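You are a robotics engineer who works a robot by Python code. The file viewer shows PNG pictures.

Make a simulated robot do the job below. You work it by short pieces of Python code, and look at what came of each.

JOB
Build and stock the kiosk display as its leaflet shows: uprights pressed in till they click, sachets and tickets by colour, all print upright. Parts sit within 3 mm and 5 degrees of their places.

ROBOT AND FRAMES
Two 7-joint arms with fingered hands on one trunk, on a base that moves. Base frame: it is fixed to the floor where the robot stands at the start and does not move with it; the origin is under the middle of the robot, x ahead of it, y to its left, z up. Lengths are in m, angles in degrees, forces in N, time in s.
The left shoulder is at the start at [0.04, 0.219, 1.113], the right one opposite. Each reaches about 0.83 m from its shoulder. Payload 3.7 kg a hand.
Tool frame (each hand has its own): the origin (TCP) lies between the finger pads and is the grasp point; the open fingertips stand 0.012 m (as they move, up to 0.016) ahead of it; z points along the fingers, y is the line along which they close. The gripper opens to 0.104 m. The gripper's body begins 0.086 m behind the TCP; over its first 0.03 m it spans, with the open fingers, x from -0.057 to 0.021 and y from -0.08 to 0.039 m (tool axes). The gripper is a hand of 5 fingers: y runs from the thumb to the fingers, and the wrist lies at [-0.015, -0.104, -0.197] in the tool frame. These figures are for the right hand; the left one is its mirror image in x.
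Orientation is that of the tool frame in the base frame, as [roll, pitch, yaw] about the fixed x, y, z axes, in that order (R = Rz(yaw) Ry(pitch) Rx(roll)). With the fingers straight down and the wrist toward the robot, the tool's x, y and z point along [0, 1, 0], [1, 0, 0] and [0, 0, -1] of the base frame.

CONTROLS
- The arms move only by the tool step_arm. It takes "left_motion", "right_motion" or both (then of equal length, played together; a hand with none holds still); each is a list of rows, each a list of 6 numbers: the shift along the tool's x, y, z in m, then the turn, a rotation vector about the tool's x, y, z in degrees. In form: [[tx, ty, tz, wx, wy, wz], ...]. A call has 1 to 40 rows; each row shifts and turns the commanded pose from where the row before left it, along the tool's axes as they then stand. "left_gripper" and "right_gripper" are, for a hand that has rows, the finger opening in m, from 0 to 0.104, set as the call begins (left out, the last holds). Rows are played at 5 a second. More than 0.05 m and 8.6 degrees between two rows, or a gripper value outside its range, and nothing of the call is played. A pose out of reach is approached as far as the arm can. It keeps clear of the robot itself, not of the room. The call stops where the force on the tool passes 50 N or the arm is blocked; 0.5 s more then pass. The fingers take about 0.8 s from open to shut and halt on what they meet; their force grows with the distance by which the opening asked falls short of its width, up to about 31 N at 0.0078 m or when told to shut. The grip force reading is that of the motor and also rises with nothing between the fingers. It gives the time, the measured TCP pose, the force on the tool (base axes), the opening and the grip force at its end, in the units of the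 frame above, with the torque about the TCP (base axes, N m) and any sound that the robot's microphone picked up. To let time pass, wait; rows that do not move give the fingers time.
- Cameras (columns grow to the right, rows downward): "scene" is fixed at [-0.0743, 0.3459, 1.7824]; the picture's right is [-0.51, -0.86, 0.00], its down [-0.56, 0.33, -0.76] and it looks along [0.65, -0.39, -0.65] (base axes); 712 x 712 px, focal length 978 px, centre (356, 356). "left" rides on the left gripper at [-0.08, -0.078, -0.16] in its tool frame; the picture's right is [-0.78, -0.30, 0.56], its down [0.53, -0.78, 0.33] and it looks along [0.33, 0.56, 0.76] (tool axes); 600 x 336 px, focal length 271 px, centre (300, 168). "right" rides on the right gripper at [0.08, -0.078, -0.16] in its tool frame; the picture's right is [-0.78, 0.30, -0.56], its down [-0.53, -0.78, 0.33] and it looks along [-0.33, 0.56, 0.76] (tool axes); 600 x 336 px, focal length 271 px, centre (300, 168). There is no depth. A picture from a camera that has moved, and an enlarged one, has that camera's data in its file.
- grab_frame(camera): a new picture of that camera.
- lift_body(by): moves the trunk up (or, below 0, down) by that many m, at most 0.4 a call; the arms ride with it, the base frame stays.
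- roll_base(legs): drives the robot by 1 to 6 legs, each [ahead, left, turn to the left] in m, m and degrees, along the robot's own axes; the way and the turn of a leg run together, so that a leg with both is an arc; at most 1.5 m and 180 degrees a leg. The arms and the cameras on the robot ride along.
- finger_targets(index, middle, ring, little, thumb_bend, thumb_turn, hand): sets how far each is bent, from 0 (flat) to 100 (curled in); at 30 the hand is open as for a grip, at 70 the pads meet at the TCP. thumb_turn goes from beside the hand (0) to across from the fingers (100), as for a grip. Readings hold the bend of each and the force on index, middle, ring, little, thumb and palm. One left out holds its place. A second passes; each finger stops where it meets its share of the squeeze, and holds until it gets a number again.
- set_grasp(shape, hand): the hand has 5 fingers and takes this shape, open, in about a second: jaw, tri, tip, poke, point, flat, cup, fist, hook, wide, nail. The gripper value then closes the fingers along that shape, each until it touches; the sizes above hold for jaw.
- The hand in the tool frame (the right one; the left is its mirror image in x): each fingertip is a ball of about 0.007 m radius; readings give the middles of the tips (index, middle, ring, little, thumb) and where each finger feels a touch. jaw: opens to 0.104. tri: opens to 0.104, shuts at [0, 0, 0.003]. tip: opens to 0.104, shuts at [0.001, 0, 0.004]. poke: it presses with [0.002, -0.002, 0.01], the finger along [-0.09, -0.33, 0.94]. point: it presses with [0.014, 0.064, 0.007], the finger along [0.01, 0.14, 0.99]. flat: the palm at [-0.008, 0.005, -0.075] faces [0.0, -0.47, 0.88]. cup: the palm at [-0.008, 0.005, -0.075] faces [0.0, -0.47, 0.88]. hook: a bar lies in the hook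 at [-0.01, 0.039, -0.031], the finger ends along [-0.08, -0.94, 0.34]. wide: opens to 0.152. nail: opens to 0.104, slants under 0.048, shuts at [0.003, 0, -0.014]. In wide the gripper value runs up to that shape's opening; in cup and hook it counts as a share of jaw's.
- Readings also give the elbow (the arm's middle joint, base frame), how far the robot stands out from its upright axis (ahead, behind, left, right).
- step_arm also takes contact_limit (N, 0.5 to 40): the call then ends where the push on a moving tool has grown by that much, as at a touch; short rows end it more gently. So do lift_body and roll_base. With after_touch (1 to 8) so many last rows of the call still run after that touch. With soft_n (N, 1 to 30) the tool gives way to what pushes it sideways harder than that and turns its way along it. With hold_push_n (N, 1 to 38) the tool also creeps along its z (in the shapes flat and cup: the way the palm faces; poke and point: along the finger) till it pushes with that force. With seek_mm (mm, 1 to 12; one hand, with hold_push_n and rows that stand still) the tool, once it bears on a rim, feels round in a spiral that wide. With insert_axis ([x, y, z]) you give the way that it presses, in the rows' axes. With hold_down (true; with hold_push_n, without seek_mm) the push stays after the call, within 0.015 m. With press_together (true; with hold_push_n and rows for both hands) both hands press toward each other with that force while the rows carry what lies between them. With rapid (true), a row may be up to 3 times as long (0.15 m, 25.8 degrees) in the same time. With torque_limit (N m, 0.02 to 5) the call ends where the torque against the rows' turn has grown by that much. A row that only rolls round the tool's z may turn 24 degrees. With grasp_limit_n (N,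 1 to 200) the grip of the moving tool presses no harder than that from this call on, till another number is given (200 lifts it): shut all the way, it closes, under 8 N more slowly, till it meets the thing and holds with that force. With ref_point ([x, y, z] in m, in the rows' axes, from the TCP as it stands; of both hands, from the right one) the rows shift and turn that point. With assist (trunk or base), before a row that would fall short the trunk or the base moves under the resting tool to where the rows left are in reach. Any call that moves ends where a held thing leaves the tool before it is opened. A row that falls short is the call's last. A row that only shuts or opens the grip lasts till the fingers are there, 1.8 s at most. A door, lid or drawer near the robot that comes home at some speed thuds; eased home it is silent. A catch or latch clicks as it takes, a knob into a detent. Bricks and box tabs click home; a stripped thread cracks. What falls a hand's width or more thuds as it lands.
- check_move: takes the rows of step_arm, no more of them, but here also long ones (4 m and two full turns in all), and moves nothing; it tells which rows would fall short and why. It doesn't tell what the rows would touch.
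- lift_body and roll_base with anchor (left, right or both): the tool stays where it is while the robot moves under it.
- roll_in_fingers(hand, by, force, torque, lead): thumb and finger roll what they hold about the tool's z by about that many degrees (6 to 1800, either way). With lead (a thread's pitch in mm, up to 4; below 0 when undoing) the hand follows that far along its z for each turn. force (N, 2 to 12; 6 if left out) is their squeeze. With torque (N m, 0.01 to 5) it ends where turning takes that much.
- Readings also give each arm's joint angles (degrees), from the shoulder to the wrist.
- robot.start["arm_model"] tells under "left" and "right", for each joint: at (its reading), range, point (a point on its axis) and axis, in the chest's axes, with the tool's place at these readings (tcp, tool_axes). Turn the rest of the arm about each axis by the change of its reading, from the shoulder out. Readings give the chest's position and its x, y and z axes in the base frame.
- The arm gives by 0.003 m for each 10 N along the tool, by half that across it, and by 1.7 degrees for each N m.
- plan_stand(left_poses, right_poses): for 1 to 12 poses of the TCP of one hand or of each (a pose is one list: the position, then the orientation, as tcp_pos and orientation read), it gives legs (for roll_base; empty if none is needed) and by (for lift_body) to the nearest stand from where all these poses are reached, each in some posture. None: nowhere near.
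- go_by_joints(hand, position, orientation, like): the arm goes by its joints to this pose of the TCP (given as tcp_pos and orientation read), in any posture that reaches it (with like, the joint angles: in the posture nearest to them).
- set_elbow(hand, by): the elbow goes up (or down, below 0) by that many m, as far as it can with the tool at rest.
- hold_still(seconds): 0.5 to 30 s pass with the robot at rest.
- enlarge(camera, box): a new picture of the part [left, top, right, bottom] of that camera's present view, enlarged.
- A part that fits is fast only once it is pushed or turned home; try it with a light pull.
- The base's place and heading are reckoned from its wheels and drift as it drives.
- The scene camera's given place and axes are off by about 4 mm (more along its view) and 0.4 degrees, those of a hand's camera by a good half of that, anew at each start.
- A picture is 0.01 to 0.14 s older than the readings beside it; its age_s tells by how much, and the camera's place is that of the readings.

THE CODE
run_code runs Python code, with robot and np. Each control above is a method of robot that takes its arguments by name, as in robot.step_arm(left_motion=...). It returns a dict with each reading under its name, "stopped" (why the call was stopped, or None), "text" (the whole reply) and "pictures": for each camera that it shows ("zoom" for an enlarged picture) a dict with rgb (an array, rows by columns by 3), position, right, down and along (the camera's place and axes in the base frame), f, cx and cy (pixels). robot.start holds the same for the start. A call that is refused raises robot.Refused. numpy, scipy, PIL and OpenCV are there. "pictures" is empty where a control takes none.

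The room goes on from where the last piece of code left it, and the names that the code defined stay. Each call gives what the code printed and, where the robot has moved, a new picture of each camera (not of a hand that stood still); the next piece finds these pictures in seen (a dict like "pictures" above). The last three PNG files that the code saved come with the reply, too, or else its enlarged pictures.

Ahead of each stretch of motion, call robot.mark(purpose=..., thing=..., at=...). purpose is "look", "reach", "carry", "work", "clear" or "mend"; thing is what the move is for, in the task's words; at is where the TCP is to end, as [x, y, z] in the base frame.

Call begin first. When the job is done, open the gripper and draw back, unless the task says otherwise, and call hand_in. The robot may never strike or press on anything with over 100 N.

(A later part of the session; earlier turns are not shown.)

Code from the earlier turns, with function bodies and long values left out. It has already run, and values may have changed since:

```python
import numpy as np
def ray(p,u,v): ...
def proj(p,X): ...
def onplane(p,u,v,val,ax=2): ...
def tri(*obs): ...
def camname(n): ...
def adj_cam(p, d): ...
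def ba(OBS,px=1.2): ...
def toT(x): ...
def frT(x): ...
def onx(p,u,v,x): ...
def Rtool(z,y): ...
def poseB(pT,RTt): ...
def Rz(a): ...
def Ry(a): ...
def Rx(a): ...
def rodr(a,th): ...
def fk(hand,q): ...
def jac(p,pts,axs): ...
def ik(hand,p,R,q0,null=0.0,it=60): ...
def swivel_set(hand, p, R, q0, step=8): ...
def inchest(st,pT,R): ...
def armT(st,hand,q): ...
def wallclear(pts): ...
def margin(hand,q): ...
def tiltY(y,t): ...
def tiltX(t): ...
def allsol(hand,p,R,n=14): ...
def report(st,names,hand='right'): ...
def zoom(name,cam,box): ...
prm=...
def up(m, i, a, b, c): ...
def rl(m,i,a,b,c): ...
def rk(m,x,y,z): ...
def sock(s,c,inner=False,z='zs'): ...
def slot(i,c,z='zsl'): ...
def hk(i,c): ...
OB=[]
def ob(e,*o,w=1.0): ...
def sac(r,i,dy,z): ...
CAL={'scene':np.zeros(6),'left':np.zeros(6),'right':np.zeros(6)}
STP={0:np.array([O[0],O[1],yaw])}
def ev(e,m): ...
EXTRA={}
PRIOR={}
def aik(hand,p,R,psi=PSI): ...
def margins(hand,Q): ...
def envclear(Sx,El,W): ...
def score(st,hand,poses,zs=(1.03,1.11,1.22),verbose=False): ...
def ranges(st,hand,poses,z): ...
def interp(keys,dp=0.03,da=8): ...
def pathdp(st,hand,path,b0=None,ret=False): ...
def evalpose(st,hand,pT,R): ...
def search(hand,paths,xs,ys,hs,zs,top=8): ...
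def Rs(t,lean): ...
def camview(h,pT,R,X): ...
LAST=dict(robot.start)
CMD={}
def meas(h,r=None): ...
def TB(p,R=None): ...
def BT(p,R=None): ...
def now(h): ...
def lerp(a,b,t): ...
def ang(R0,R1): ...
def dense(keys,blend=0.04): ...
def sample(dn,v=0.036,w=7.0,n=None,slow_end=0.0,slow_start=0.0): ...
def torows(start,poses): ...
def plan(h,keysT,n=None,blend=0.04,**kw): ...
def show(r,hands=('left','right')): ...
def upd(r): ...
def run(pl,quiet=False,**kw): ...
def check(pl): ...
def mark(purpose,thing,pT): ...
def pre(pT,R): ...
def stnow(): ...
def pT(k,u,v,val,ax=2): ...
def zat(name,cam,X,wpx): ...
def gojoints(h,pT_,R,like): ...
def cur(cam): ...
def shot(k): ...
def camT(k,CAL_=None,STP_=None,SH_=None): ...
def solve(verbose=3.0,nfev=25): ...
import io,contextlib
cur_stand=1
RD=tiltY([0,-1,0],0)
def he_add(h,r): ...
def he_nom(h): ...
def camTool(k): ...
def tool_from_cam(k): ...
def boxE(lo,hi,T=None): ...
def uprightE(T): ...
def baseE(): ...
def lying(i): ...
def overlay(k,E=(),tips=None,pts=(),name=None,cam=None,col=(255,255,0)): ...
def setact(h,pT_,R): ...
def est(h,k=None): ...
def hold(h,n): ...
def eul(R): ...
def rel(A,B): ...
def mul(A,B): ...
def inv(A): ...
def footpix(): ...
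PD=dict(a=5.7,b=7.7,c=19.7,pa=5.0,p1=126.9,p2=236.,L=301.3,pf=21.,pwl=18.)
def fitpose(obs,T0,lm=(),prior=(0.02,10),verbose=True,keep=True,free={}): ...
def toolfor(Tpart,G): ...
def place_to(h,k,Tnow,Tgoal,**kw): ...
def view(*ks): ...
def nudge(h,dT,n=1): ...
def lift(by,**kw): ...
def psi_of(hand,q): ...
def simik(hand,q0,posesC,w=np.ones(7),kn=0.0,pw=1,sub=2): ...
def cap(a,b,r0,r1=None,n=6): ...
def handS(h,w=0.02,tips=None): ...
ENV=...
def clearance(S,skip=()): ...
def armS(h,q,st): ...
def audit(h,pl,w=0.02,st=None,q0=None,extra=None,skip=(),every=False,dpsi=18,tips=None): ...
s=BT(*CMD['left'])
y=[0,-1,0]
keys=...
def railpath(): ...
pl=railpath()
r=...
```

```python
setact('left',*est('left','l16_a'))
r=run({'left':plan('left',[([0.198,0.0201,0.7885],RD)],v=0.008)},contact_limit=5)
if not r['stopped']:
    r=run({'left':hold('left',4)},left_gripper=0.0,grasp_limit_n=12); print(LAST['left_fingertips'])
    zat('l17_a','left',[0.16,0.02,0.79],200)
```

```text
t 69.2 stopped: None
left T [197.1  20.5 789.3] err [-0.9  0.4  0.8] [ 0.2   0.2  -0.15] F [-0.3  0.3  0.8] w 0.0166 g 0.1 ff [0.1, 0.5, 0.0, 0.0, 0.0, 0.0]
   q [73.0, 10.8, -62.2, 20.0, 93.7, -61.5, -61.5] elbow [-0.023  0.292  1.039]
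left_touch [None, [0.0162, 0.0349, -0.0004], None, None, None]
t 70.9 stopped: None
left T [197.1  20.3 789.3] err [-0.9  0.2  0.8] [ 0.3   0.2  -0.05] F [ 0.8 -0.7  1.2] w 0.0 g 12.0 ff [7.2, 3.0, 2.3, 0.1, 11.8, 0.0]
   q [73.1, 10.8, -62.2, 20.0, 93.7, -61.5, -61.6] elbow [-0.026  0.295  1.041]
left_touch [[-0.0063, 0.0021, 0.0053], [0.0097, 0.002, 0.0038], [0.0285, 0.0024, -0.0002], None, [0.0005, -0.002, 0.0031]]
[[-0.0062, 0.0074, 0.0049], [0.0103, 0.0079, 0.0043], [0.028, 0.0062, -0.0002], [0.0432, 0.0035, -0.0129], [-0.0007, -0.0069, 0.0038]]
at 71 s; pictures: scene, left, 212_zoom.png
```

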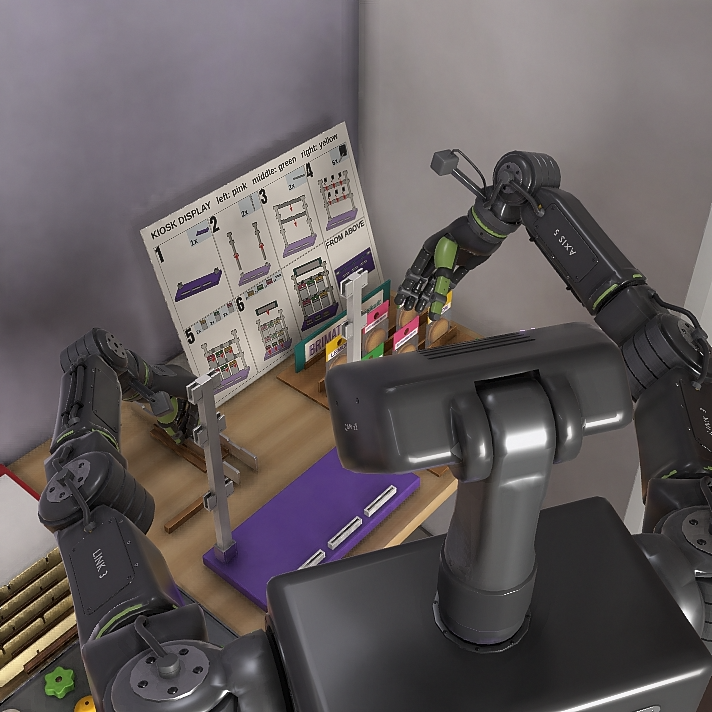

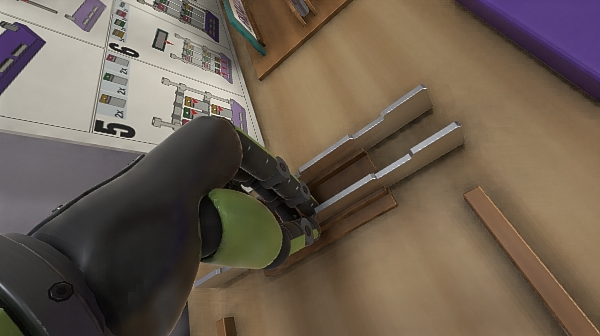

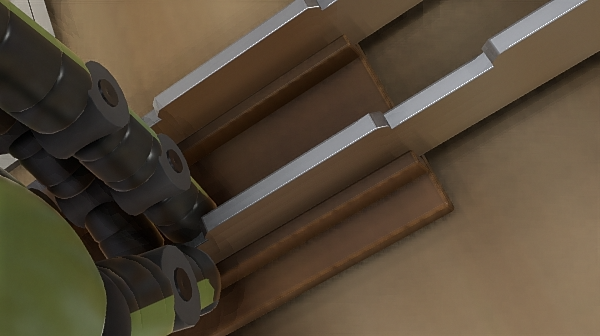

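```python
mark('carry','rail',[0,0,0.915])
r=run({'left':plan('left',[([0.197,0.0201,0.812],RD)],v=0.008)})
r=lift(0.10)
zoom('l18_e','left',[350,100,480,173]); zoom('l18_n','left',[290,160,400,222]); zat('s18','scene',[0.197,0.02,0.93],170)
```

```text
t 72.4 stopped: None
left T [195.4  20.1 811.1] err [-1.6 -0.  -0.9] [ 0.4   0.2  -0.05] F [ 0.3  0.9 -0.3] w 0.0 g 11.9 ff [7.6, 2.6, 1.2, 0.1, 11.4, 0.0]
   q [73.5, 14.3, -62.7, 28.0, 92.1, -62.8, -55.6] elbow [-0.021  0.311  1.042]
left_touch [[-0.0059, 0.0021, 0.0051], [0.0105, 0.0007, 0.004], [0.0261, -0.0008, 0.0005], None, [-0.0001, -0.0022, 0.0027]]
t 74.2 stopped: None
left T [195.8  19.5 910.8] err [-1.2 -0.6 -1.2] [ 0.4   0.3  -0.05] F [ 0.1 -0.4 -0.6] w 0.0 g 11.8 ff [7.9, 2.6, 1.0, 0.1, 11.4, 0.1]
   q [73.9, 14.6, -64.8, 28.3, 94.0, -62.3, -55.5] elbow [-0.016  0.313  1.143]
right T [ -22.8 -231.2 1083.4] err [ 0.4 -0.1 -1.6] [ 0.06  0.06 -0.05] F [-0.1  0.1  0.9] w 0.1037 g 0.0 ff [0.1, 0.0, 0.0, 0.1, 0.0, 0.0]
   q [80.1, 28.5, -51.3, 50.2, -96.1, 88.3, -145.8] elbow [-0.369 -0.221  1.187]
left_touch [[-0.0066, 0.0023, 0.0049], [0.0102, 0.0004, 0.0032], [0.0269, -0.0004, 0.0001], None, [0.0004, -0.0018, 0.0047]]
[-0.458, 0.014]
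at 74 s; pictures: scene, right, left, 216_zoom.png, 217_zoom.png, 219_zoom.png
```

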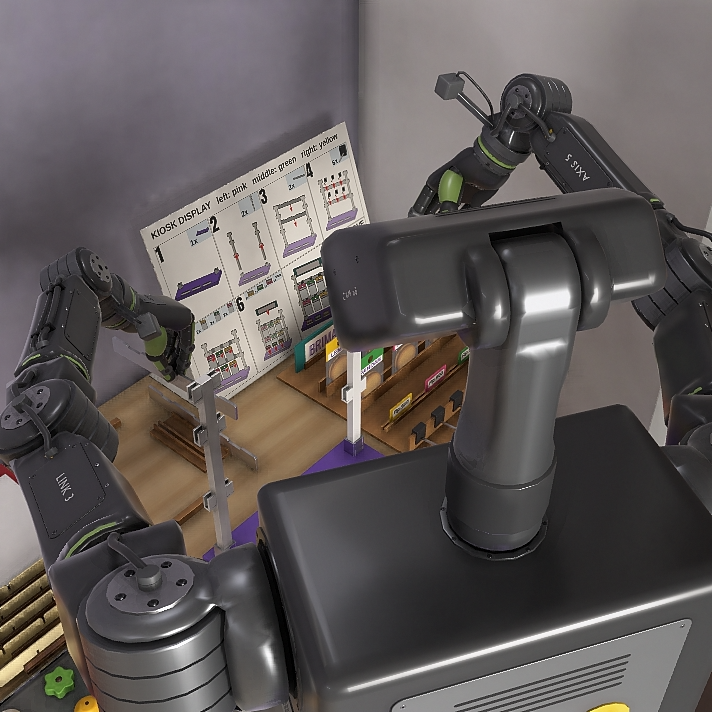

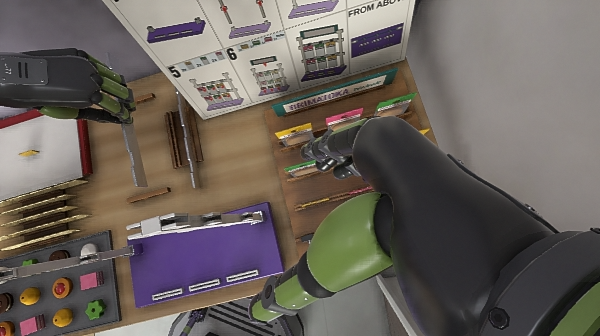

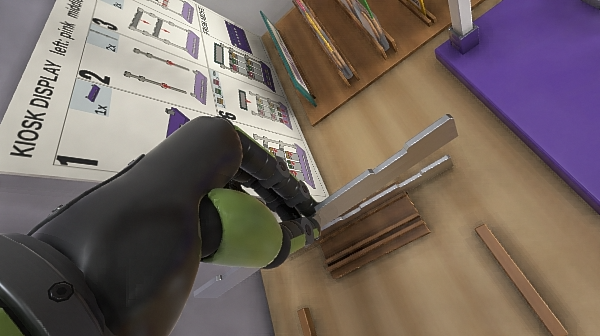

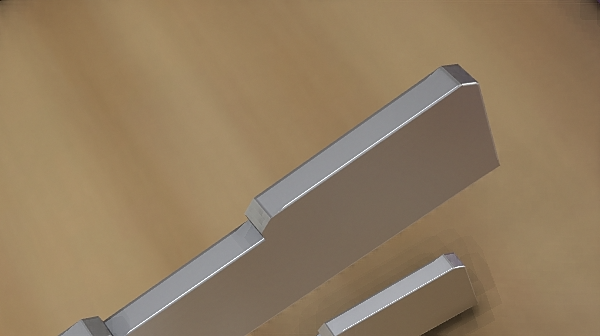

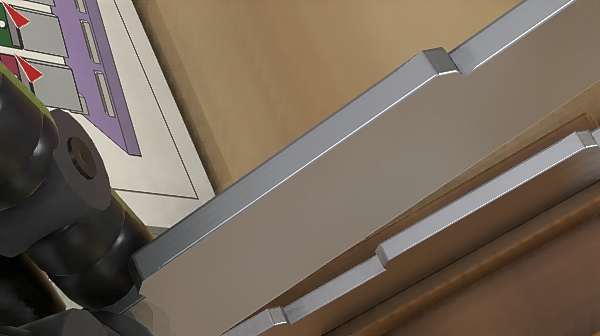

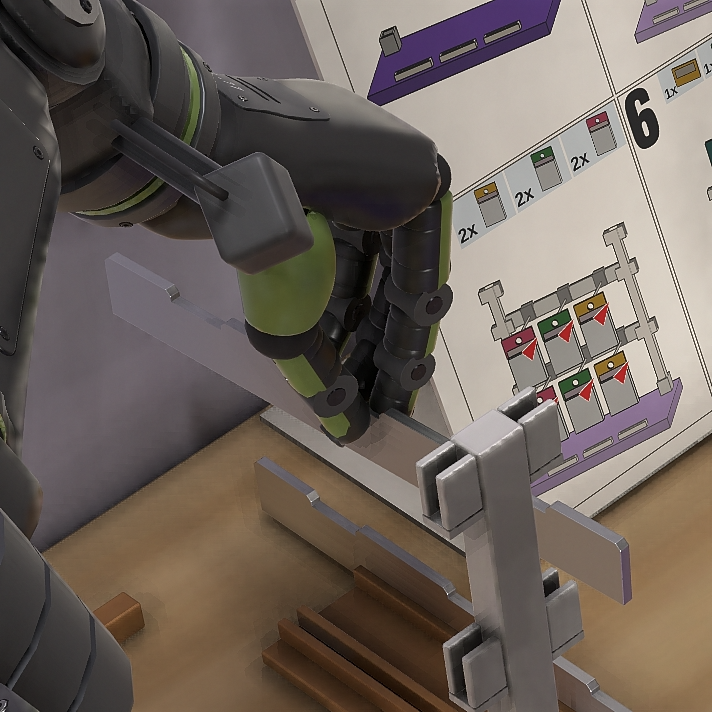

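```python
PD.update(rt=2.2,RL=113.,RO=115.,rh=25.5,rc=2.,nw=14.)
o=[('l18_e','rt,-RL,0',442,66),('l18_e','-rt,-RL,0',460,85),('l18_e','rt,-RO,-rc',459,64),('l18_e','-rt,-RO,-rc',479,82),('l18_e','-rt,-RO,-rh',500,165),('l18_e','rt,-72-nw,0',255,198),('l18_e','-rt,-72-nw,0',272,217),
('l18_n','rt,-72+nw,0',421,51),('l18_n','-rt,-72+nw,0',437,72),('l18_n','rt,-nw,0',132,255),('l18_n','-rt,-nw,0',143,281),
('s18','-rt,-RO,-rc',619,547),('s18','rt,-RO,-rc',629,540),('s18','-rt,-RO,-rh',624,604),('s18','rt,-RO,-rh',632,597),('s18','-rt,RL,0',106,260),('s18','rt,RL,0',116,252),('s18','-rt,RO,-rh',113,315),('s18','0,72+nw,0',171,285)]
RA=fitpose(o,(np.array([0.199,0.02,0.9155]),Rz(-90)),free=dict(rt=.3,RL=1,RO=1,rh=1,rc=1,nw=1))
tl=tool_from_cam('l18_e'); G=rel(tl,RA); print(tl[0],now('left')[0],G[0],eul(RA[1]@Rz(90)))
def ontool(k,u,v,tl,x):
    o_,d=ray(camT(k),u,v); o_=(o_-tl[0])@tl[1]; d=d@tl[1]; return np.round((o_+d*(x-o_[0])/d[0])*1000,1)
for n,uv,x in [('DIP',(419,373),-0.016),('PIP',(434,305),-0.019),('tIP',(340,396),-0.011)]: print(n,ontool('s18',*uv,tl,x))
zat('r18','right',[0.2,0.04,0.97],170)
```

```text
fit p [200.7  19.8 912.9] eul [  0.66   1.42 -85.63] rms 1.6 sd [0.64 0.47 0.66] [0.66 0.14 0.11] {'rt': 1.9, 'RL': 113.0, 'RO': 115.1, 'rh': 25.7, 'rc': 2.0, 'nw': 13.9}
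[0.199  0.02   0.9105] [0.1958 0.0195 0.9108] [ 0.0016  0.0002 -0.0025] [ 1.42 -0.66  4.36]
DIP [-16.   12.8 -11.7]
PIP [-19.   20.1 -37.1]
tIP [-11.  -15.1 -17.5]
at 74 s; pictures: 222_zoom.png
```

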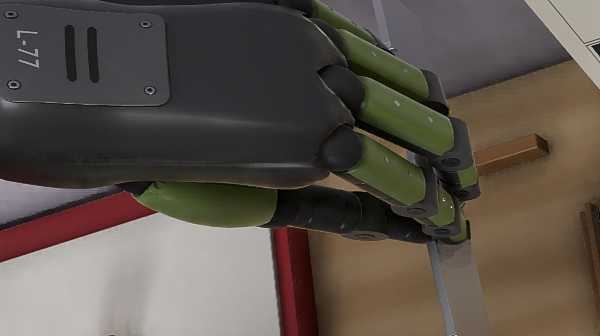

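```python
def heldS(G,pts,r): 
    pts=np.array(pts,float)/1000; return np.c_[G[0]+pts@G[1].T,np.full(len(pts),r)]
railpts=[[0,y_,z] for y_ in np.linspace(-115,115,13) for z in (0,-26)]
setact('left',*est('left','l18_e'))
def railcarry(G,ztop,zmid):
    hov=toolfor((np.array([0.017,0,ztop]),np.eye(3)),G); s=BT(*CMD['left'])
    v1=lerp(s,hov,0.35); v1=(np.array([0.15,0.01,zmid]),v1[1],0.05); v2=lerp(s,hov,0.85); v2=(np.array([0.075,0.0,zmid+0.005]),v2[1],0.04)
    return plan('left',[v1,v2,(hov[0]+[0.008,0,0.015],hov[1],0.01),hov],slow_end=0.05),hov
pl,hov=railcarry(G,0.9415,0.99)
audit('left',pl,w=0.004,extra=heldS(G,railpts,0.002),every=True); check({'left':pl})
```

```text
0 [0.193 0.019 0.918] [ 73  16 -65  33  92 -60 -48] 67 32
1 [0.183 0.017 0.934] [ 72  21 -68  47  87 -57 -32] 70 45
2 [0.173 0.015 0.952] [ 74  25 -71  57  81 -56 -15] 73 48
3 [0.162 0.013 0.967] [ 75  27 -73  65  74 -56   0] 76 51
4 [0.151 0.011 0.979] [ 76  28 -75  71  67 -57  14] 78 52
5 [0.139 0.009 0.987] [ 77  29 -76  76  61 -60  27] 79 52
6 [0.127 0.007 0.991] [ 77  28 -77  80  55 -64  39] 81 50
7 [0.116 0.005 0.992] [ 77  27 -77  83  50 -69  50] 81 45
8 [0.104 0.004 0.993] [ 78  26 -78  86  46 -74  59] 82 40
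9 [0.092 0.002 0.993] [ 78  24 -78  87  44 -80  68] 83 34
10 [0.077 0.001 0.99 ] [ 77  21 -79  89  41 -86  76] 84 28
11 [ 0.059 -0.     0.981] [ 76  19 -80  90  39 -92  85] 84 22
12 [ 0.035 -0.001  0.963] [ 74  16 -81  90  36 -97  94] 84 17
13 [ 0.022 -0.002  0.949] [ 72  14 -82  91  35 -99  98] 84 15
14 [ 0.018 -0.002  0.941] [ 72  14 -82  91  35 -99  99] 84 15
15 [ 0.017 -0.002  0.939] [ 71  14 -83  91  34 -99  99] 84 15
audit: joint margin (15, 13) end q [ 71  14 -83  91  34 -99  99] psi 84 {'held/upL': (9, 15), 'held/upR': (9, 15), 'arm/upL': (11, 12), 'hand/leaf2': (34, 0), 'hand/upL': (45, 12), 'held/back': (46, 0)}
{'left': 16} every row is in reach
at 74 s; pictures: scene
```

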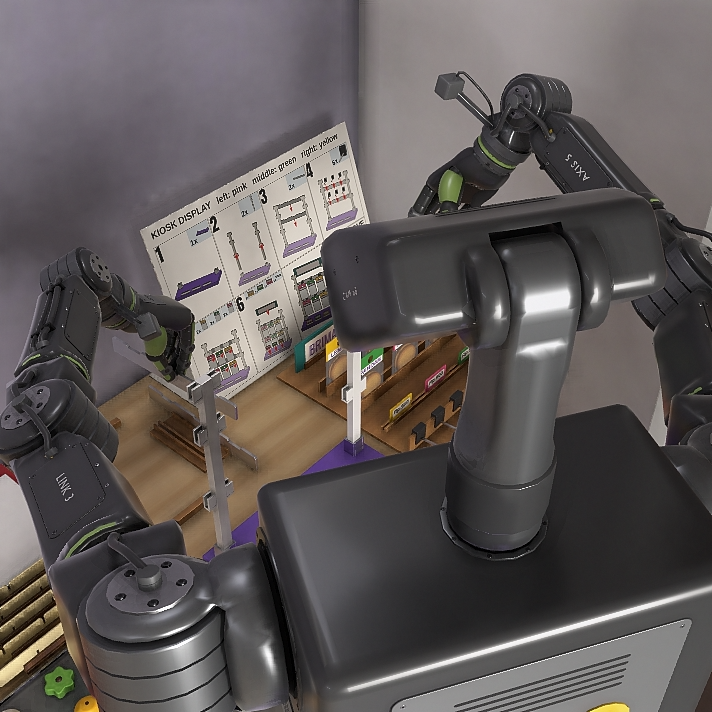

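```python
st=stnow()
for nm,T in (('hover',hov),('seat',toolfor((np.array([0,0,0.916]),np.eye(3)),G))):
    ps=np.arange(60,131,10); r_=aik('left',*inchest(st,*T),np.radians(ps))
    print(nm,[(int(p_),round(clearance(armS('left',r_[0][j,0],st))['upL']*1000),round(armT(st,'left',r_[0][j,0])[3][2],2)) for j,p_ in enumerate(ps)])
print(psi_of('left',LAST['left_joint angles']))
```

```text
hover [(60, 17, np.float64(1.05)), (70, 13, np.float64(1.08)), (80, 15, np.float64(1.11)), (90, 22, np.float64(1.15)), (100, 33, np.float64(1.18)), (110, 44, np.float64(1.22)), (120, 53, np.float64(1.25)), (130, 61, np.float64(1.28))]
seat [(60, 29, np.float64(1.04)), (70, 20, np.float64(1.07)), (80, 16, np.float64(1.1)), (90, 17, np.float64(1.13)), (100, 24, np.float64(1.17)), (110, 35, np.float64(1.2)), (120, 46, np.float64(1.23)), (130, 55, np.float64(1.26))]
65.23723418371948
at 74 s; pictures: none, as the robot has not moved
```

```python
mark('carry','rail',hov[0])
r=upd(robot.set_elbow(hand='left',by=0.055)); show(r,['left']); print(psi_of('left',LAST['left_joint angles']))
setact('left',*est('left')); pl,hov=railcarry(G,0.9415,1.0)
audit('left',pl,w=0.004,extra=heldS(G,railpts,0.002),dpsi=12)
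if check({'left':pl}):
    r=run({'left':pl[:10]}); print(psi_of('left',LAST['left_joint angles'])); audit('left',pl[10:],w=0.004,extra=heldS(G,railpts,0.002),dpsi=8)
```

```text
t 76.2 stopped: None
left T [196.2  20.8 912.6] err [-1.2  1.   2. ] [ 0.06 -0.05 -0.17] F [ 1.   0.3 -0.1] w 0.0 g 11.5 ff [7.8, 2.5, 1.0, 0.1, 11.2, 0.0]
   q [87.8, 13.2, -127.3, 28.2, 158.8, -50.4, -66.0] elbow [-0.012  0.301  1.199]
left_touch [[-0.007, 0.0034, 0.005], [0.0096, 0.0012, 0.0042], [0.0262, -0.0006, 0.0009], None, [0.0004, -0.0025, 0.0044]]
125.80923584874199
audit: joint margin (-41, 13) end q [ 128  -49 -188   91  180  -13   70] psi -136 {'held/upL': (9, 15), 'held/upR': (9, 15), 'hand/leaf2': (35, 0), 'hand/upL': (45, 12), 'held/back': (46, 0), 'hand/leaf3': (53, 0)}
{'left': 16} every row is in reach
t 79.3 stopped: None
left T [  89.3    2.7 1004.9] err [-1.5  0.6  1.7] [0.26 0.09 0.25] F [-0.4  0.3  0. ] w 0.0 g 12.1 ff [7.8, 2.0, 1.3, 0.0, 11.3, 0.0]
   q [120.8, 9.4, -141.0, 88.6, 80.1, -41.4, 92.3] elbow [-0.049  0.304  1.369]
left_touch [[-0.0059, 0.0019, 0.0038], [0.0112, 0.0013, 0.0045], [0.0262, -0.0007, 0.0], None, [0.0003, -0.0027, 0.0025]]
147.68722434386473
audit: joint margin (7, 0) end q [ 113   -2 -138   91   76  -59  125] psi 150 {'held/upL': (9, 5), 'held/upR': (9, 5), 'hand/upL': (45, 2), 'hand/upR': (55, 3), 'arm/upL': (65, 1), 'arm/upR': (102, 5)}
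at 79 s; pictures: scene, left
```

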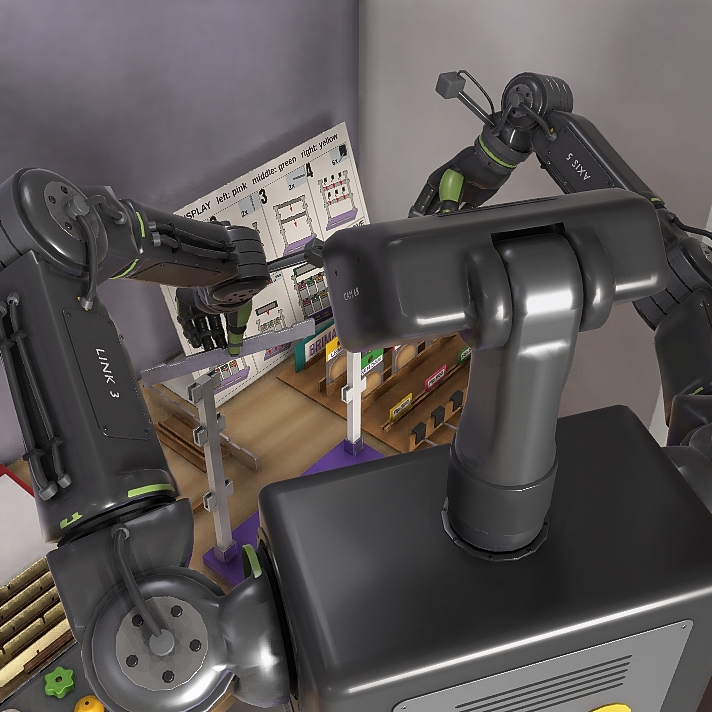

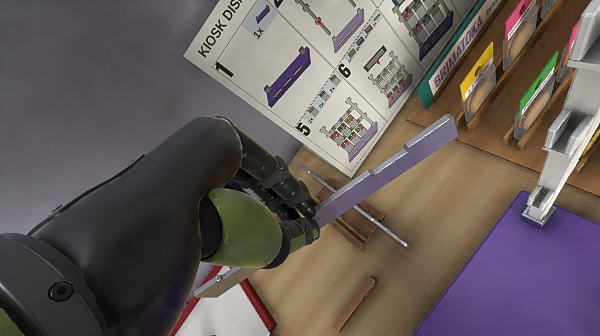

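```python
rest=pl[10:]
if check({'left':rest}):
    r=run({'left':rest+[rest[-1]]})
    zat('l19_e','left',[0.008,-0.108,0.915],100); zat('l19_b','left',[0,-0.124,0.80],100); zat('s19','scene',[0.01,0.115,0.92],100)
```

```text
{'left': 6} every row is in reach
t 81.6 stopped: None
left T [ 15.8  -2.6 941.3] err [-0.9 -1.   2.2] [-0.14 -0.    0.35] F [-0.2 -1.  -1.3] w 0.0 g 12.2 ff [7.8, 2.0, 1.3, 0.0, 11.3, 0.0]
   q [104.4, 6.5, -124.2, 91.9, 66.4, -72.9, 121.9] elbow [-0.031  0.271  1.289]
left_touch [[-0.0058, 0.0021, 0.0039], [0.0111, 0.0004, 0.0041], [0.0273, -0.0004, -0.0001], None, [0.0, -0.0021, 0.0032]]
at 82 s; pictures: scene, left, 233_zoom.png, 235_zoom.png, 237_zoom.png
```

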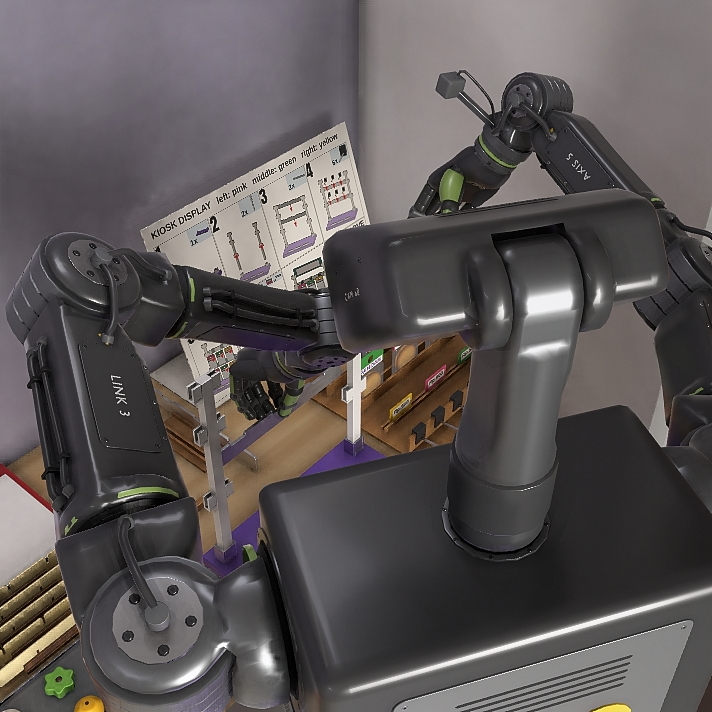

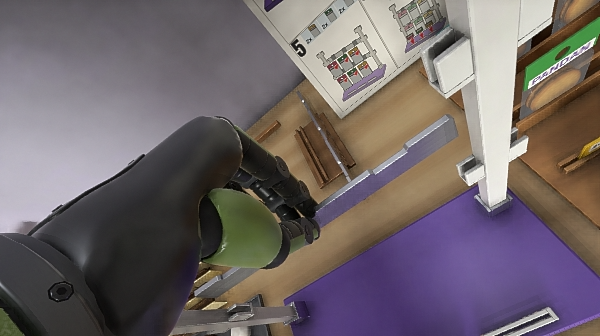

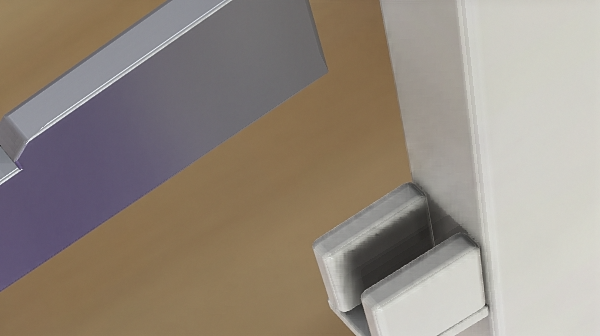

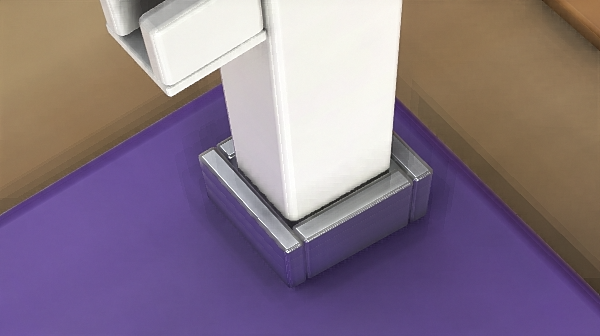

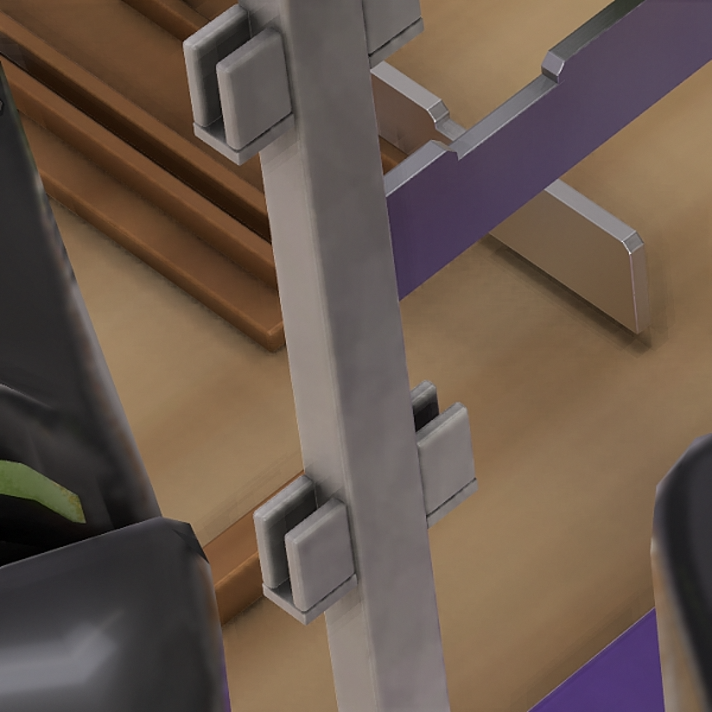

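```python
zoom('l19_t','left',[385,20,545,110]); zoom('l19_l','left',[180,255,325,336]); zoom('l19_n','left',[335,110,475,188])
```

```text
at 82 s; pictures: 239_zoom.png, 240_zoom.png, 241_zoom.png
```

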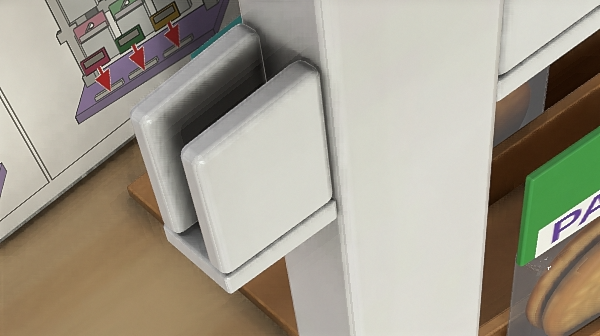

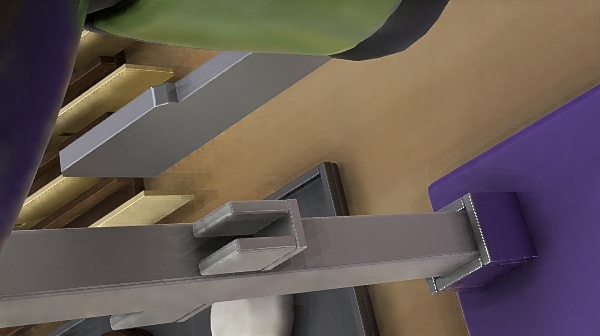

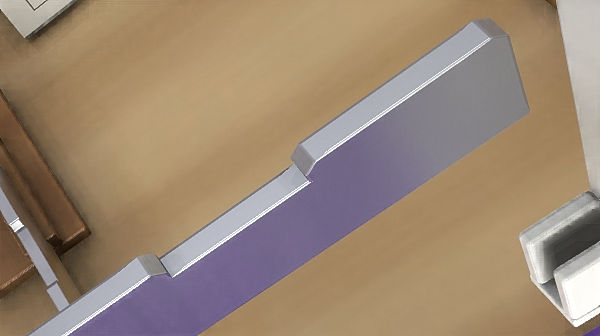

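```python
zat('r19','right',[0,-0.11,0.95],150); zat('s19_h','scene',[0,0.124,1.05],100); zat('s19_r','scene',[0,-0.124,0.87],110)
```

```text
at 82 s; pictures: 243_zoom.png, 245_zoom.png, 247_zoom.png
```

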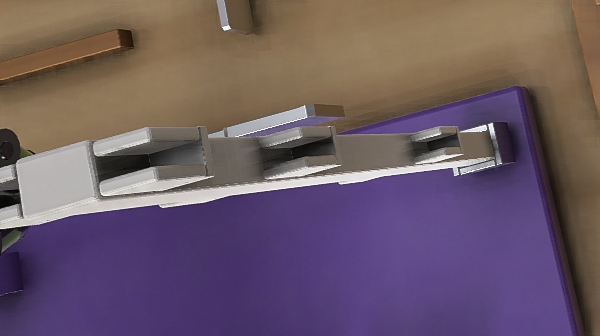

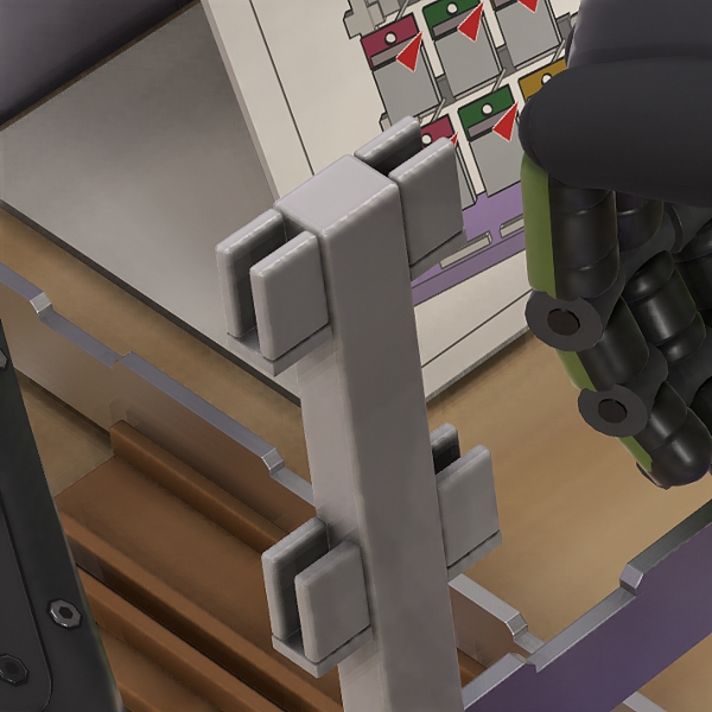

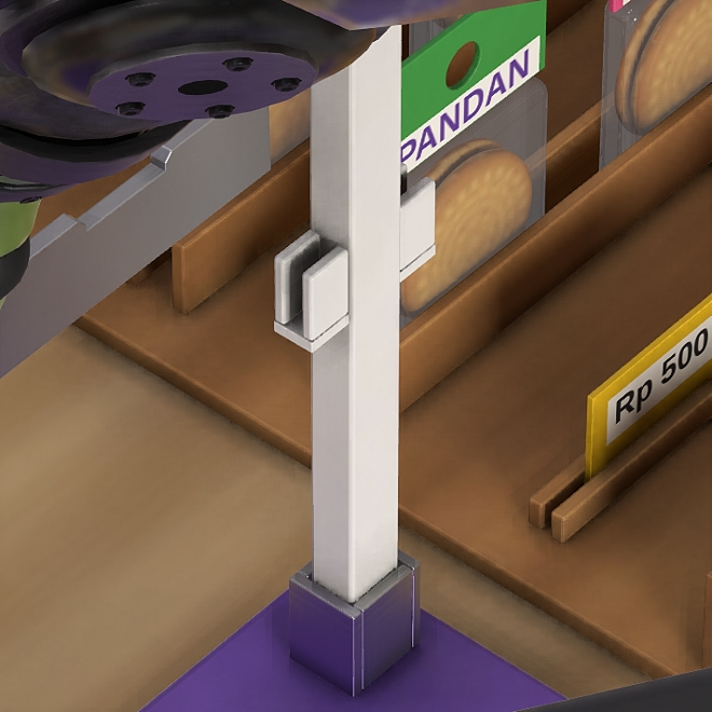

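```python
def su(m,s,x,y_,z):
    n='L' if s>0 else 'R'; return [x+m['x'+n]+m['lx'+n]*z/300,s*124+y_+m['y'+n]+m['ly'+n]*z/300,m['zb']+z]
EXTRA['su']=su
prm.update(xL=0,yL=0,lxL=0,lyL=0,xR=0,yR=0,lxR=0,lyR=0,pa=4.9,pf=20.4,ua=5.6)
PRIOR.update(xL=(0,.3),yL=(0,.3),xR=(0,.3),yR=(0,.3))
def S_(s,e): return 'su(m,%d,%s)'%(s,e.replace('c','pw').replace('-a,','-ua,').replace('b','uw') if not e.startswith('a,') else 'u'+e.replace('c','pw').replace('b','uw'))
def obU(s,k,*l):
    for e,u,v in l: ob(S_(s,e),(k,u,v),w=.7)
def obS(s,k,*l):
    for c,u,v in l: ob(sock(s,c[:2],z='zb' if c.endswith('b') else 'zs'),(k,u,v))
obU(-1,'l19_e',('pa,c,p1',311,245),('pa,8,p1',411,181),('-pa,c,p1',371,311),('-pa,8,p1',481,250))
obU(-1,'l19_t',('pa,c,p2',129,113),('pa,8,p2',241,22),('-pa,c,p2',194,166),('-pa,8,p2',320,69),('-pa,c,p2-pf',231,293),('-pa,8,p2-pf',338,217),('pa,c,p2-pf',166,236))
obU(-1,'l19_b',('-pa,c,p1-pf',168,96),('pa,c,p1-pf',106,33)); obS(-1,'l19_b',('BL',198,154),('FL',286,251),('FR',433,170),('FLb',289,287),('FRb',428,214))
obU(-1,'s19_r',('pa,c,p1',274,258),('-pa,-c,p1',435,180),('-pa,c,p1-pf',312,353),('pa,c,p1-pf',274,331)); obS(-1,'s19_r',('BL',290,577),('FR',421,563),('FL',354,616),('FLb',354,697))
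obU(-1,'r19',('a,b,L',17,160),('a,-b,L',90,141),('-a,-b,L',99,197),('-a,b,L',23,219),('pa,-c,L',149,127),('-pa,-c,L',156,180),('pa,-c,p2',300,127),('-pa,-c,p2',305,164),('pa,-c,p1',440,127)); obS(-1,'r19',('BR',495,123),('FR',502,164),('FL',455,177),('BRb',507,122),('FRb',514,162))
obU(1,'l19_l',('pa,-c,p1',229,202),('-pa,-c,p1',240,252),('pa,-8,p1',193,224),('-pa,-8,p1',201,276),('pa,-c,p1-pf',297,199),('-pa,-c,p1-pf',306,247)); obS(1,'l19_l',('BR',470,192),('FR',491,262),('FL',431,296),('BRb',516,192),('FRb',538,257))
obU(1,'s19',('pa,c,p1',253,513),('-pa,-c,p1',468,407),('-pa,c,p1-pf',305,624),('pa,c,p2',182,42),('-pa,c,p2-pf',239,165))
obU(1,'s19_h',('a,b,L',275,204),('a,-b,L',349,154),('-a,-b,L',399,186),('-a,b,L',325,236),('pa,c,L',214,248),('-pa,-c,L',454,143),('pa,c,p2',260,555),('-pa,-c,p2',491,450),('-pa,c,p2-pf',316,678))
def qsolve(keys=(),**kw):
    with contextlib.redirect_stdout(io.StringIO()) as f: solve(**kw)
    L_=f.getvalue().split('\n'); print(L_[:2]); print('\n'.join(l for l in L_ if l.startswith('  ') and any(("'%s"%k) in l for k in RECENT))); print({c:(np.round(CAL[c][:3]*1000,1).tolist(),np.degrees(CAL[c][3:]).round(2).tolist()) for c in CAL},STP[cur_stand],{k:round(float(prm[k]),1) for k in keys})
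RECENT=['l19','s19','r19']
qsolve(['zb','xL','yL','lxL','lyL','xR','yR','lxR','lyR','pa','pf','p1','p2','L','pw'])
def lms(*pre): return [(k,e,u,v) for e,k,u,v,w in OB if k.startswith(pre)]
o=[('l19_n','rt,-RL,0',471,22),('l19_n','-rt,-RL,0',489,40),('l19_n','rt,-RO,-rc',489,18),('l19_n','-rt,-RO,-rc',508,36),('l19_n','-rt,-RO,-rh',530,110),('l19_n','rt,-86,0',299,144),('l19_n','-rt,-86,0',315,162),('l19_n','rt,-58,0',137,257),('l19_n','-rt,-58,0',151,275),('l19_e','-rt,-RO,-rh',328,70),
('l19_l','rt,RL,0',59,152),('l19_l','-rt,RL,0',63,174),('l19_l','-rt,RO,-rh',157,177),('l19_l','rt,86,0',150,87),('l19_l','-rt,86,0',156,106),('s19','rt,86,0',431,139),('s19','-rt,86,0',447,149),('s19','-rt,58,0',564,60),('s19','rt,58,0',550,50),
('r19','rt,-RL,0',305,105),('r19','-rt,-RL,0',307,118),('r19','rt,-RO,-rh',343,105),('r19','-rt,-RO,-rh',345,118),('s19_r','-rt,-86,0',169,152),('s19_r','-rt,-58,0',77,220)]
RA=fitpose(o,(np.array([0.017,0,0.9415]),np.eye(3)),lms('l19','r19'),free=dict(RO=.5,RL=.5,rh=.5))
```

```text
['rms 1.218279457222983', 'sd zb 1.22 sd stand [0.86 0.86 0.13 0.85 0.82 0.14]']

{'scene': ([-0.1, -0.2, -5.9], [0.11, -0.06, -0.16]), 'left': ([1.2, -0.3, 1.9], [0.03, -0.14, 0.08]), 'right': ([0.2, 0.2, 0.3], [-0.26, -0.01, 0.19])} [ 0.7208 -0.0253 18.9158] {'zb': 781.5, 'xL': 0.2, 'yL': 0.1, 'lxL': 0.2, 'lyL': -0.5, 'xR': -0.3, 'yR': 0.3, 'lxR': 0.4, 'lyR': -0.8, 'pa': 5.0, 'pf': 20.3, 'p1': 127.0, 'p2': 236.7, 'L': 301.6, 'pw': 19.8}
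fit p [ 17.7  -0.2 943.2] eul [-0.3   0.31  0.23] rms 1.3 sd [0.11 0.08 0.16] [0.08 0.41 0.06] {'RO': 115.4, 'RL': 113.0, 'rh': 25.3}
    ('l19_l', '-rt,RO,-rh', 157, 177) [-4.1  0.6]
at 82 s; pictures: none, as the robot has not moved
```

```python
goal=(np.array([0,0,0.9372]),np.eye(3))
pl,G=place_to('left','l19_n',RA,goal,v=0.005)
r=run({'left':pl+[pl[-1]]},contact_limit=2.5)
zat('l20_r','left',[0,-0.108,0.917],100); zat('l20_l','left',[0,0.108,0.917],100); zat('s20','scene',[0,0.11,0.925],80)
```

```text
t 83.5 stopped: None
left T [ -1.4  -1.7 935. ] err [-0.4 -0.  -0.1] [ 0.01  0.06 -0.09] F [ 0.1 -0.1 -0.9] w 0.0 g 12.0 ff [7.7, 2.0, 1.1, 0.0, 10.6, 0.1]
   q [99.1, 8.0, -117.9, 93.8, 61.2, -79.7, 121.9] elbow [-0.025  0.273  1.26 ]
left_touch [[-0.0059, 0.0018, 0.0038], [0.0107, 0.0011, 0.003], [0.0268, -0.0008, 0.0004], None, [-0.0003, -0.002, 0.0027]]
at 84 s; pictures: scene, left, 250_zoom.png, 252_zoom.png, 254_zoom.png
```

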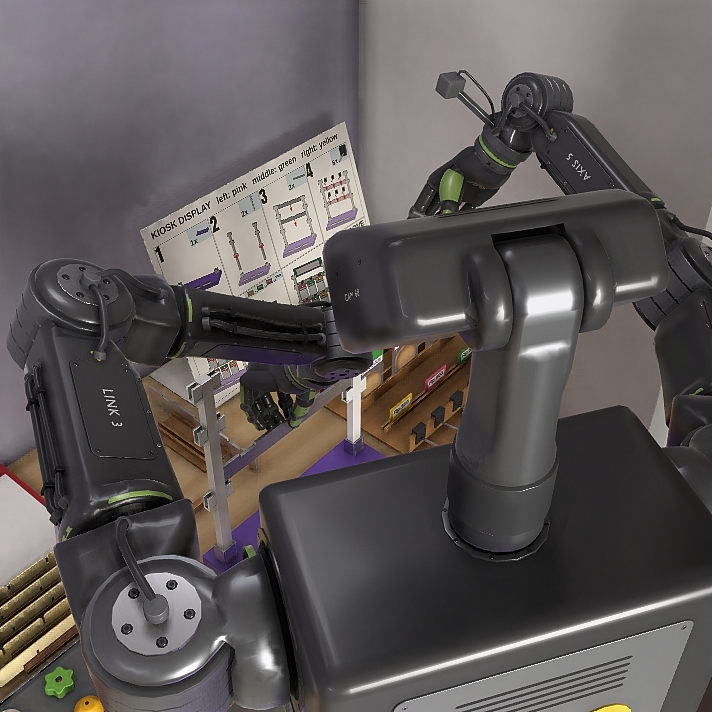

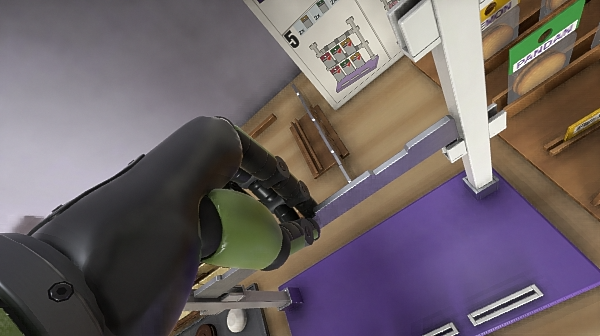

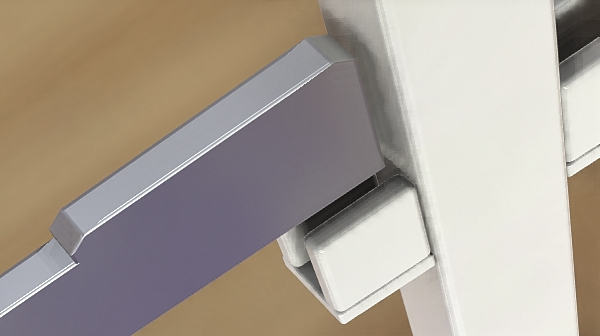

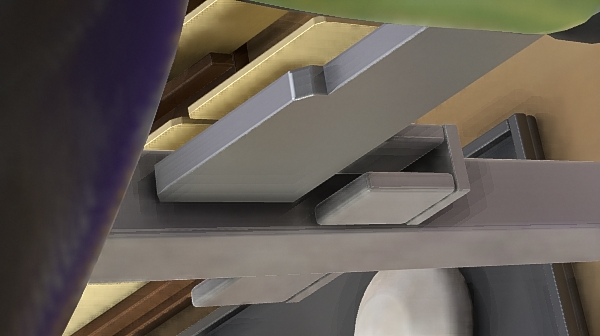

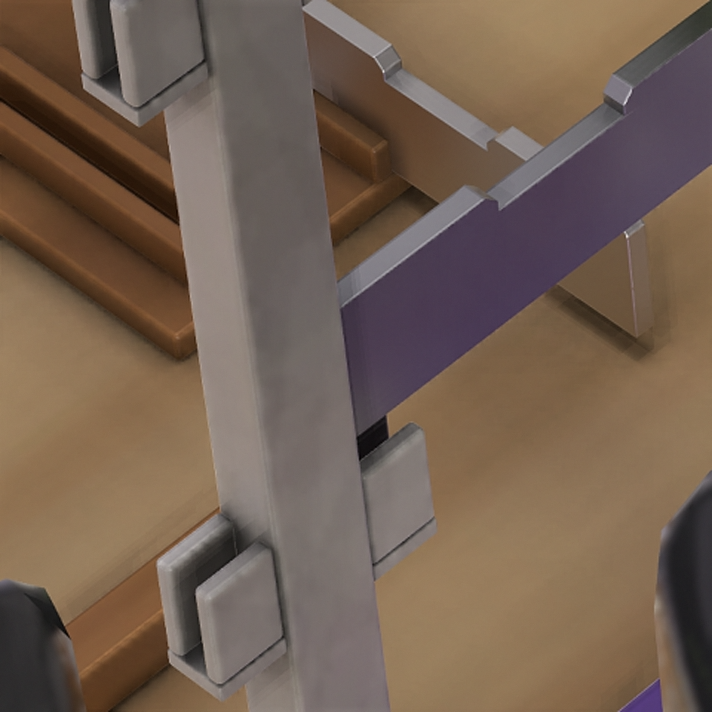

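```python
def LU(s,k,*l): return [(k,S_(s,e),u,v) for e,u,v in l]
o=[('l20_r','rt,-RL,0',307,39),('l20_r','-rt,-RL,0',331,63),('l20_r','rt,-RO,-rc',329,35),('l20_r','-rt,-RO,-rc',353,59),('l20_r','-rt,-RO,-rh',385,166),('l20_r','rt,-86,0',62,209),('l20_r','-rt,-86,0',83,235),
('l20_l','rt,RL,0',155,165),('l20_l','-rt,RL,0',159,194),('l20_l','-rt,RO,-rh',292,202),('l20_l','rt,86,0',288,71),('l20_l','-rt,86,0',294,99),('s20','rt,86,0',465,184),('s20','-rt,86,0',485,197),('s20','-rt,58,0',630,85),('s20','rt,58,0',612,73)]
lm=LU(-1,'l20_r',('-pa,8,p1',415,187),('-pa,c,p1',313,252),('-pa,c,p1-pf',343,324),('-pa,8,p1-pf',436,265),('pa,c,p1-pf',284,261),('-pa,-8,p1-pf',568,177))+LU(1,'l20_l',('-pa,-c,p1',370,187),('-pa,-8,p1',318,225),('pa,-c,p1-pf',455,125),('-pa,-c,p1-pf',470,190),('-pa,c,p1',193,306))
RA=fitpose(o,goal,lm,prior=(0.002,0.6))
print([ (RA[0]+RA[1]@np.array([0,s*0.11,-0.0255])).round(4)*1000 for s in (1,-1)])
```

```text
fit p [  0.2   0.5 936.7] eul [ 0.32  0.26 -0.24] rms 1.3 sd [0.14 0.1  0.22] [0.12 0.3  0.07] {}
[array([  0.6, 110.7, 911.9]), array([  -0.3, -109.3,  910.6])]
at 84 s; pictures: none, as the robot has not moved
```

```python
pl,G=place_to('left','l20_r',RA,(np.array([0,0,0.9360]),np.eye(3)),v=0.004)
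t1=BT(*pl[-1]); down=[TB(t1[0]-[0,0,0.003*k],t1[1]) for k in range(1,8)]
mark('carry','rail',t1[0]-[0,0,0.02]); z0=now('left')[0][2]
r=run({'left':pl+down},contact_limit=2); print((z0-now('left')[0][2])*1000)
zat('l21_r','left',[0,-0.108,0.905],100); zat('l21_l','left',[0,0.108,0.905],100)
```

```text
t 85.7 stopped: stopped in row 8 (left hand): the force on the tool changed by as much as was asked; the commanded pose now lies on the row's line, as far along as the tool got
left T [ -1.2  -4.3 918.7] err [0. 0. 0.] [0. 0. 0.] F [ 0.3 -0.1 -0.5] w 0.0 g 12.0 ff [7.7, 2.0, 1.0, 0.1, 10.4, 0.1]
   q [94.3, 8.5, -115.7, 92.6, 56.5, -81.4, 121.6] elbow [-0.018  0.275  1.237]
left_touch [[-0.0068, 0.0013, 0.0038], [0.0111, 0.0016, 0.0041], [0.0264, 0.0003, 0.0001], None, [0.001, -0.0022, 0.003]]
16.300000000000093
at 86 s; pictures: scene, left, 258_zoom.png, 260_zoom.png
```

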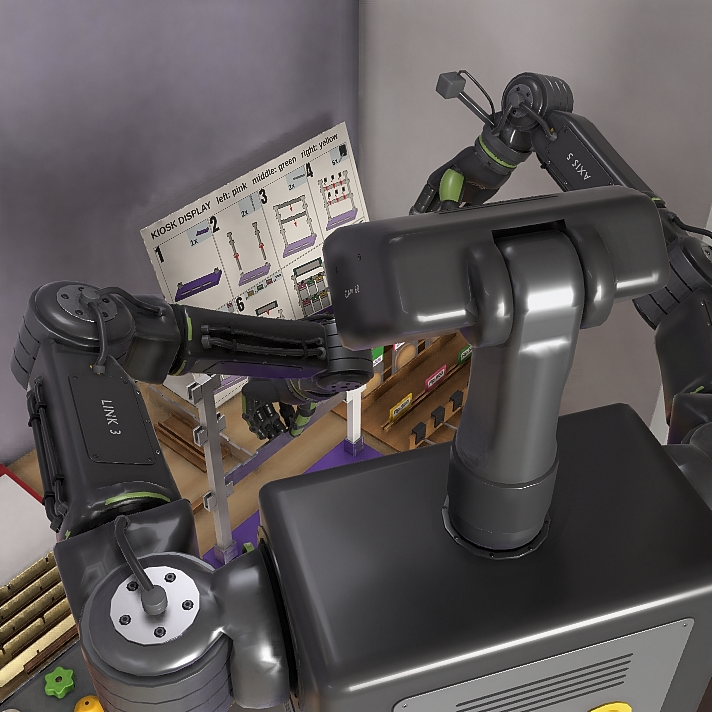

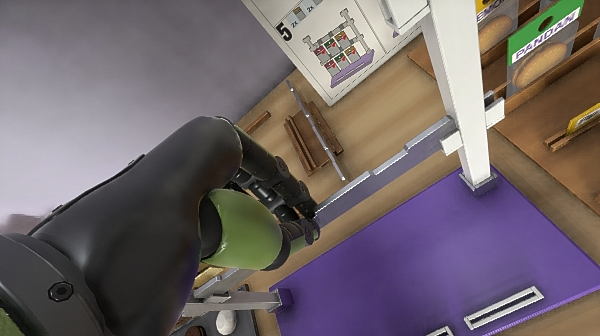

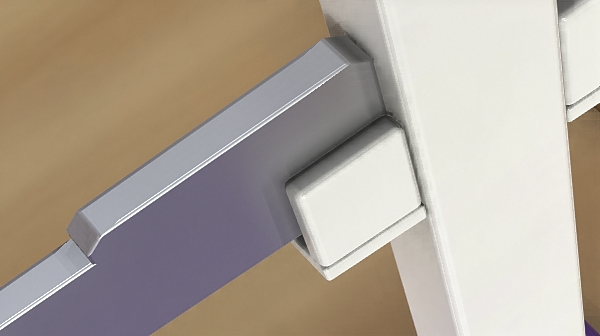

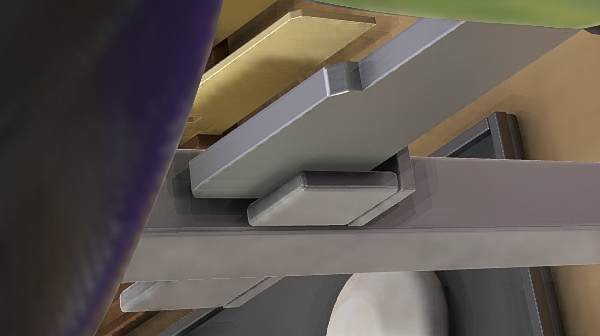

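```python
dn_=nudge('left',[0,0,-0.004],4); r=run({'left':dn_},contact_limit=3)
mark('clear','rail',[0,0,0.95])
r=run({'left':hold('left',3)},left_gripper=0.014)
zat('l22_r','left',[0,-0.108,0.905],100); zat('l22_l','left',[0,0.108,0.905],100)
```

```text
t 86.8 stopped: None
left T [ -0.6  -2.  914.7] err [0.6 2.3 0. ] [-0.11 -0.09  0.  ] F [0.  1.3 0.5] w 0.0 g 12.0 ff [7.7, 2.0, 1.0, 0.0, 10.7, 0.0]
   q [93.8, 8.4, -115.9, 92.2, 56.1, -81.3, 121.7] elbow [-0.023  0.279  1.234]
left_touch [[-0.0062, 0.0019, 0.0041], [0.0112, 0.0005, 0.0033], [0.0262, -0.0004, 0.0], None, [0.0009, -0.0024, 0.0028]]
t 88.2 stopped: None
left T [ -0.5  -3.8 915.2] err [0.6 0.5 0.5] [ 0.01  0.1  -0.2 ] F [-0.6 -0.3 -0.3] w 0.0162 g 0.1 ff [0.0, 0.1, 0.1, 0.1, 0.0, 0.1]
   q [93.9, 8.3, -115.9, 92.2, 56.2, -81.2, 121.7] elbow [-0.023  0.279  1.234]
at 88 s; pictures: scene, left, 265_zoom.png, 267_zoom.png
```

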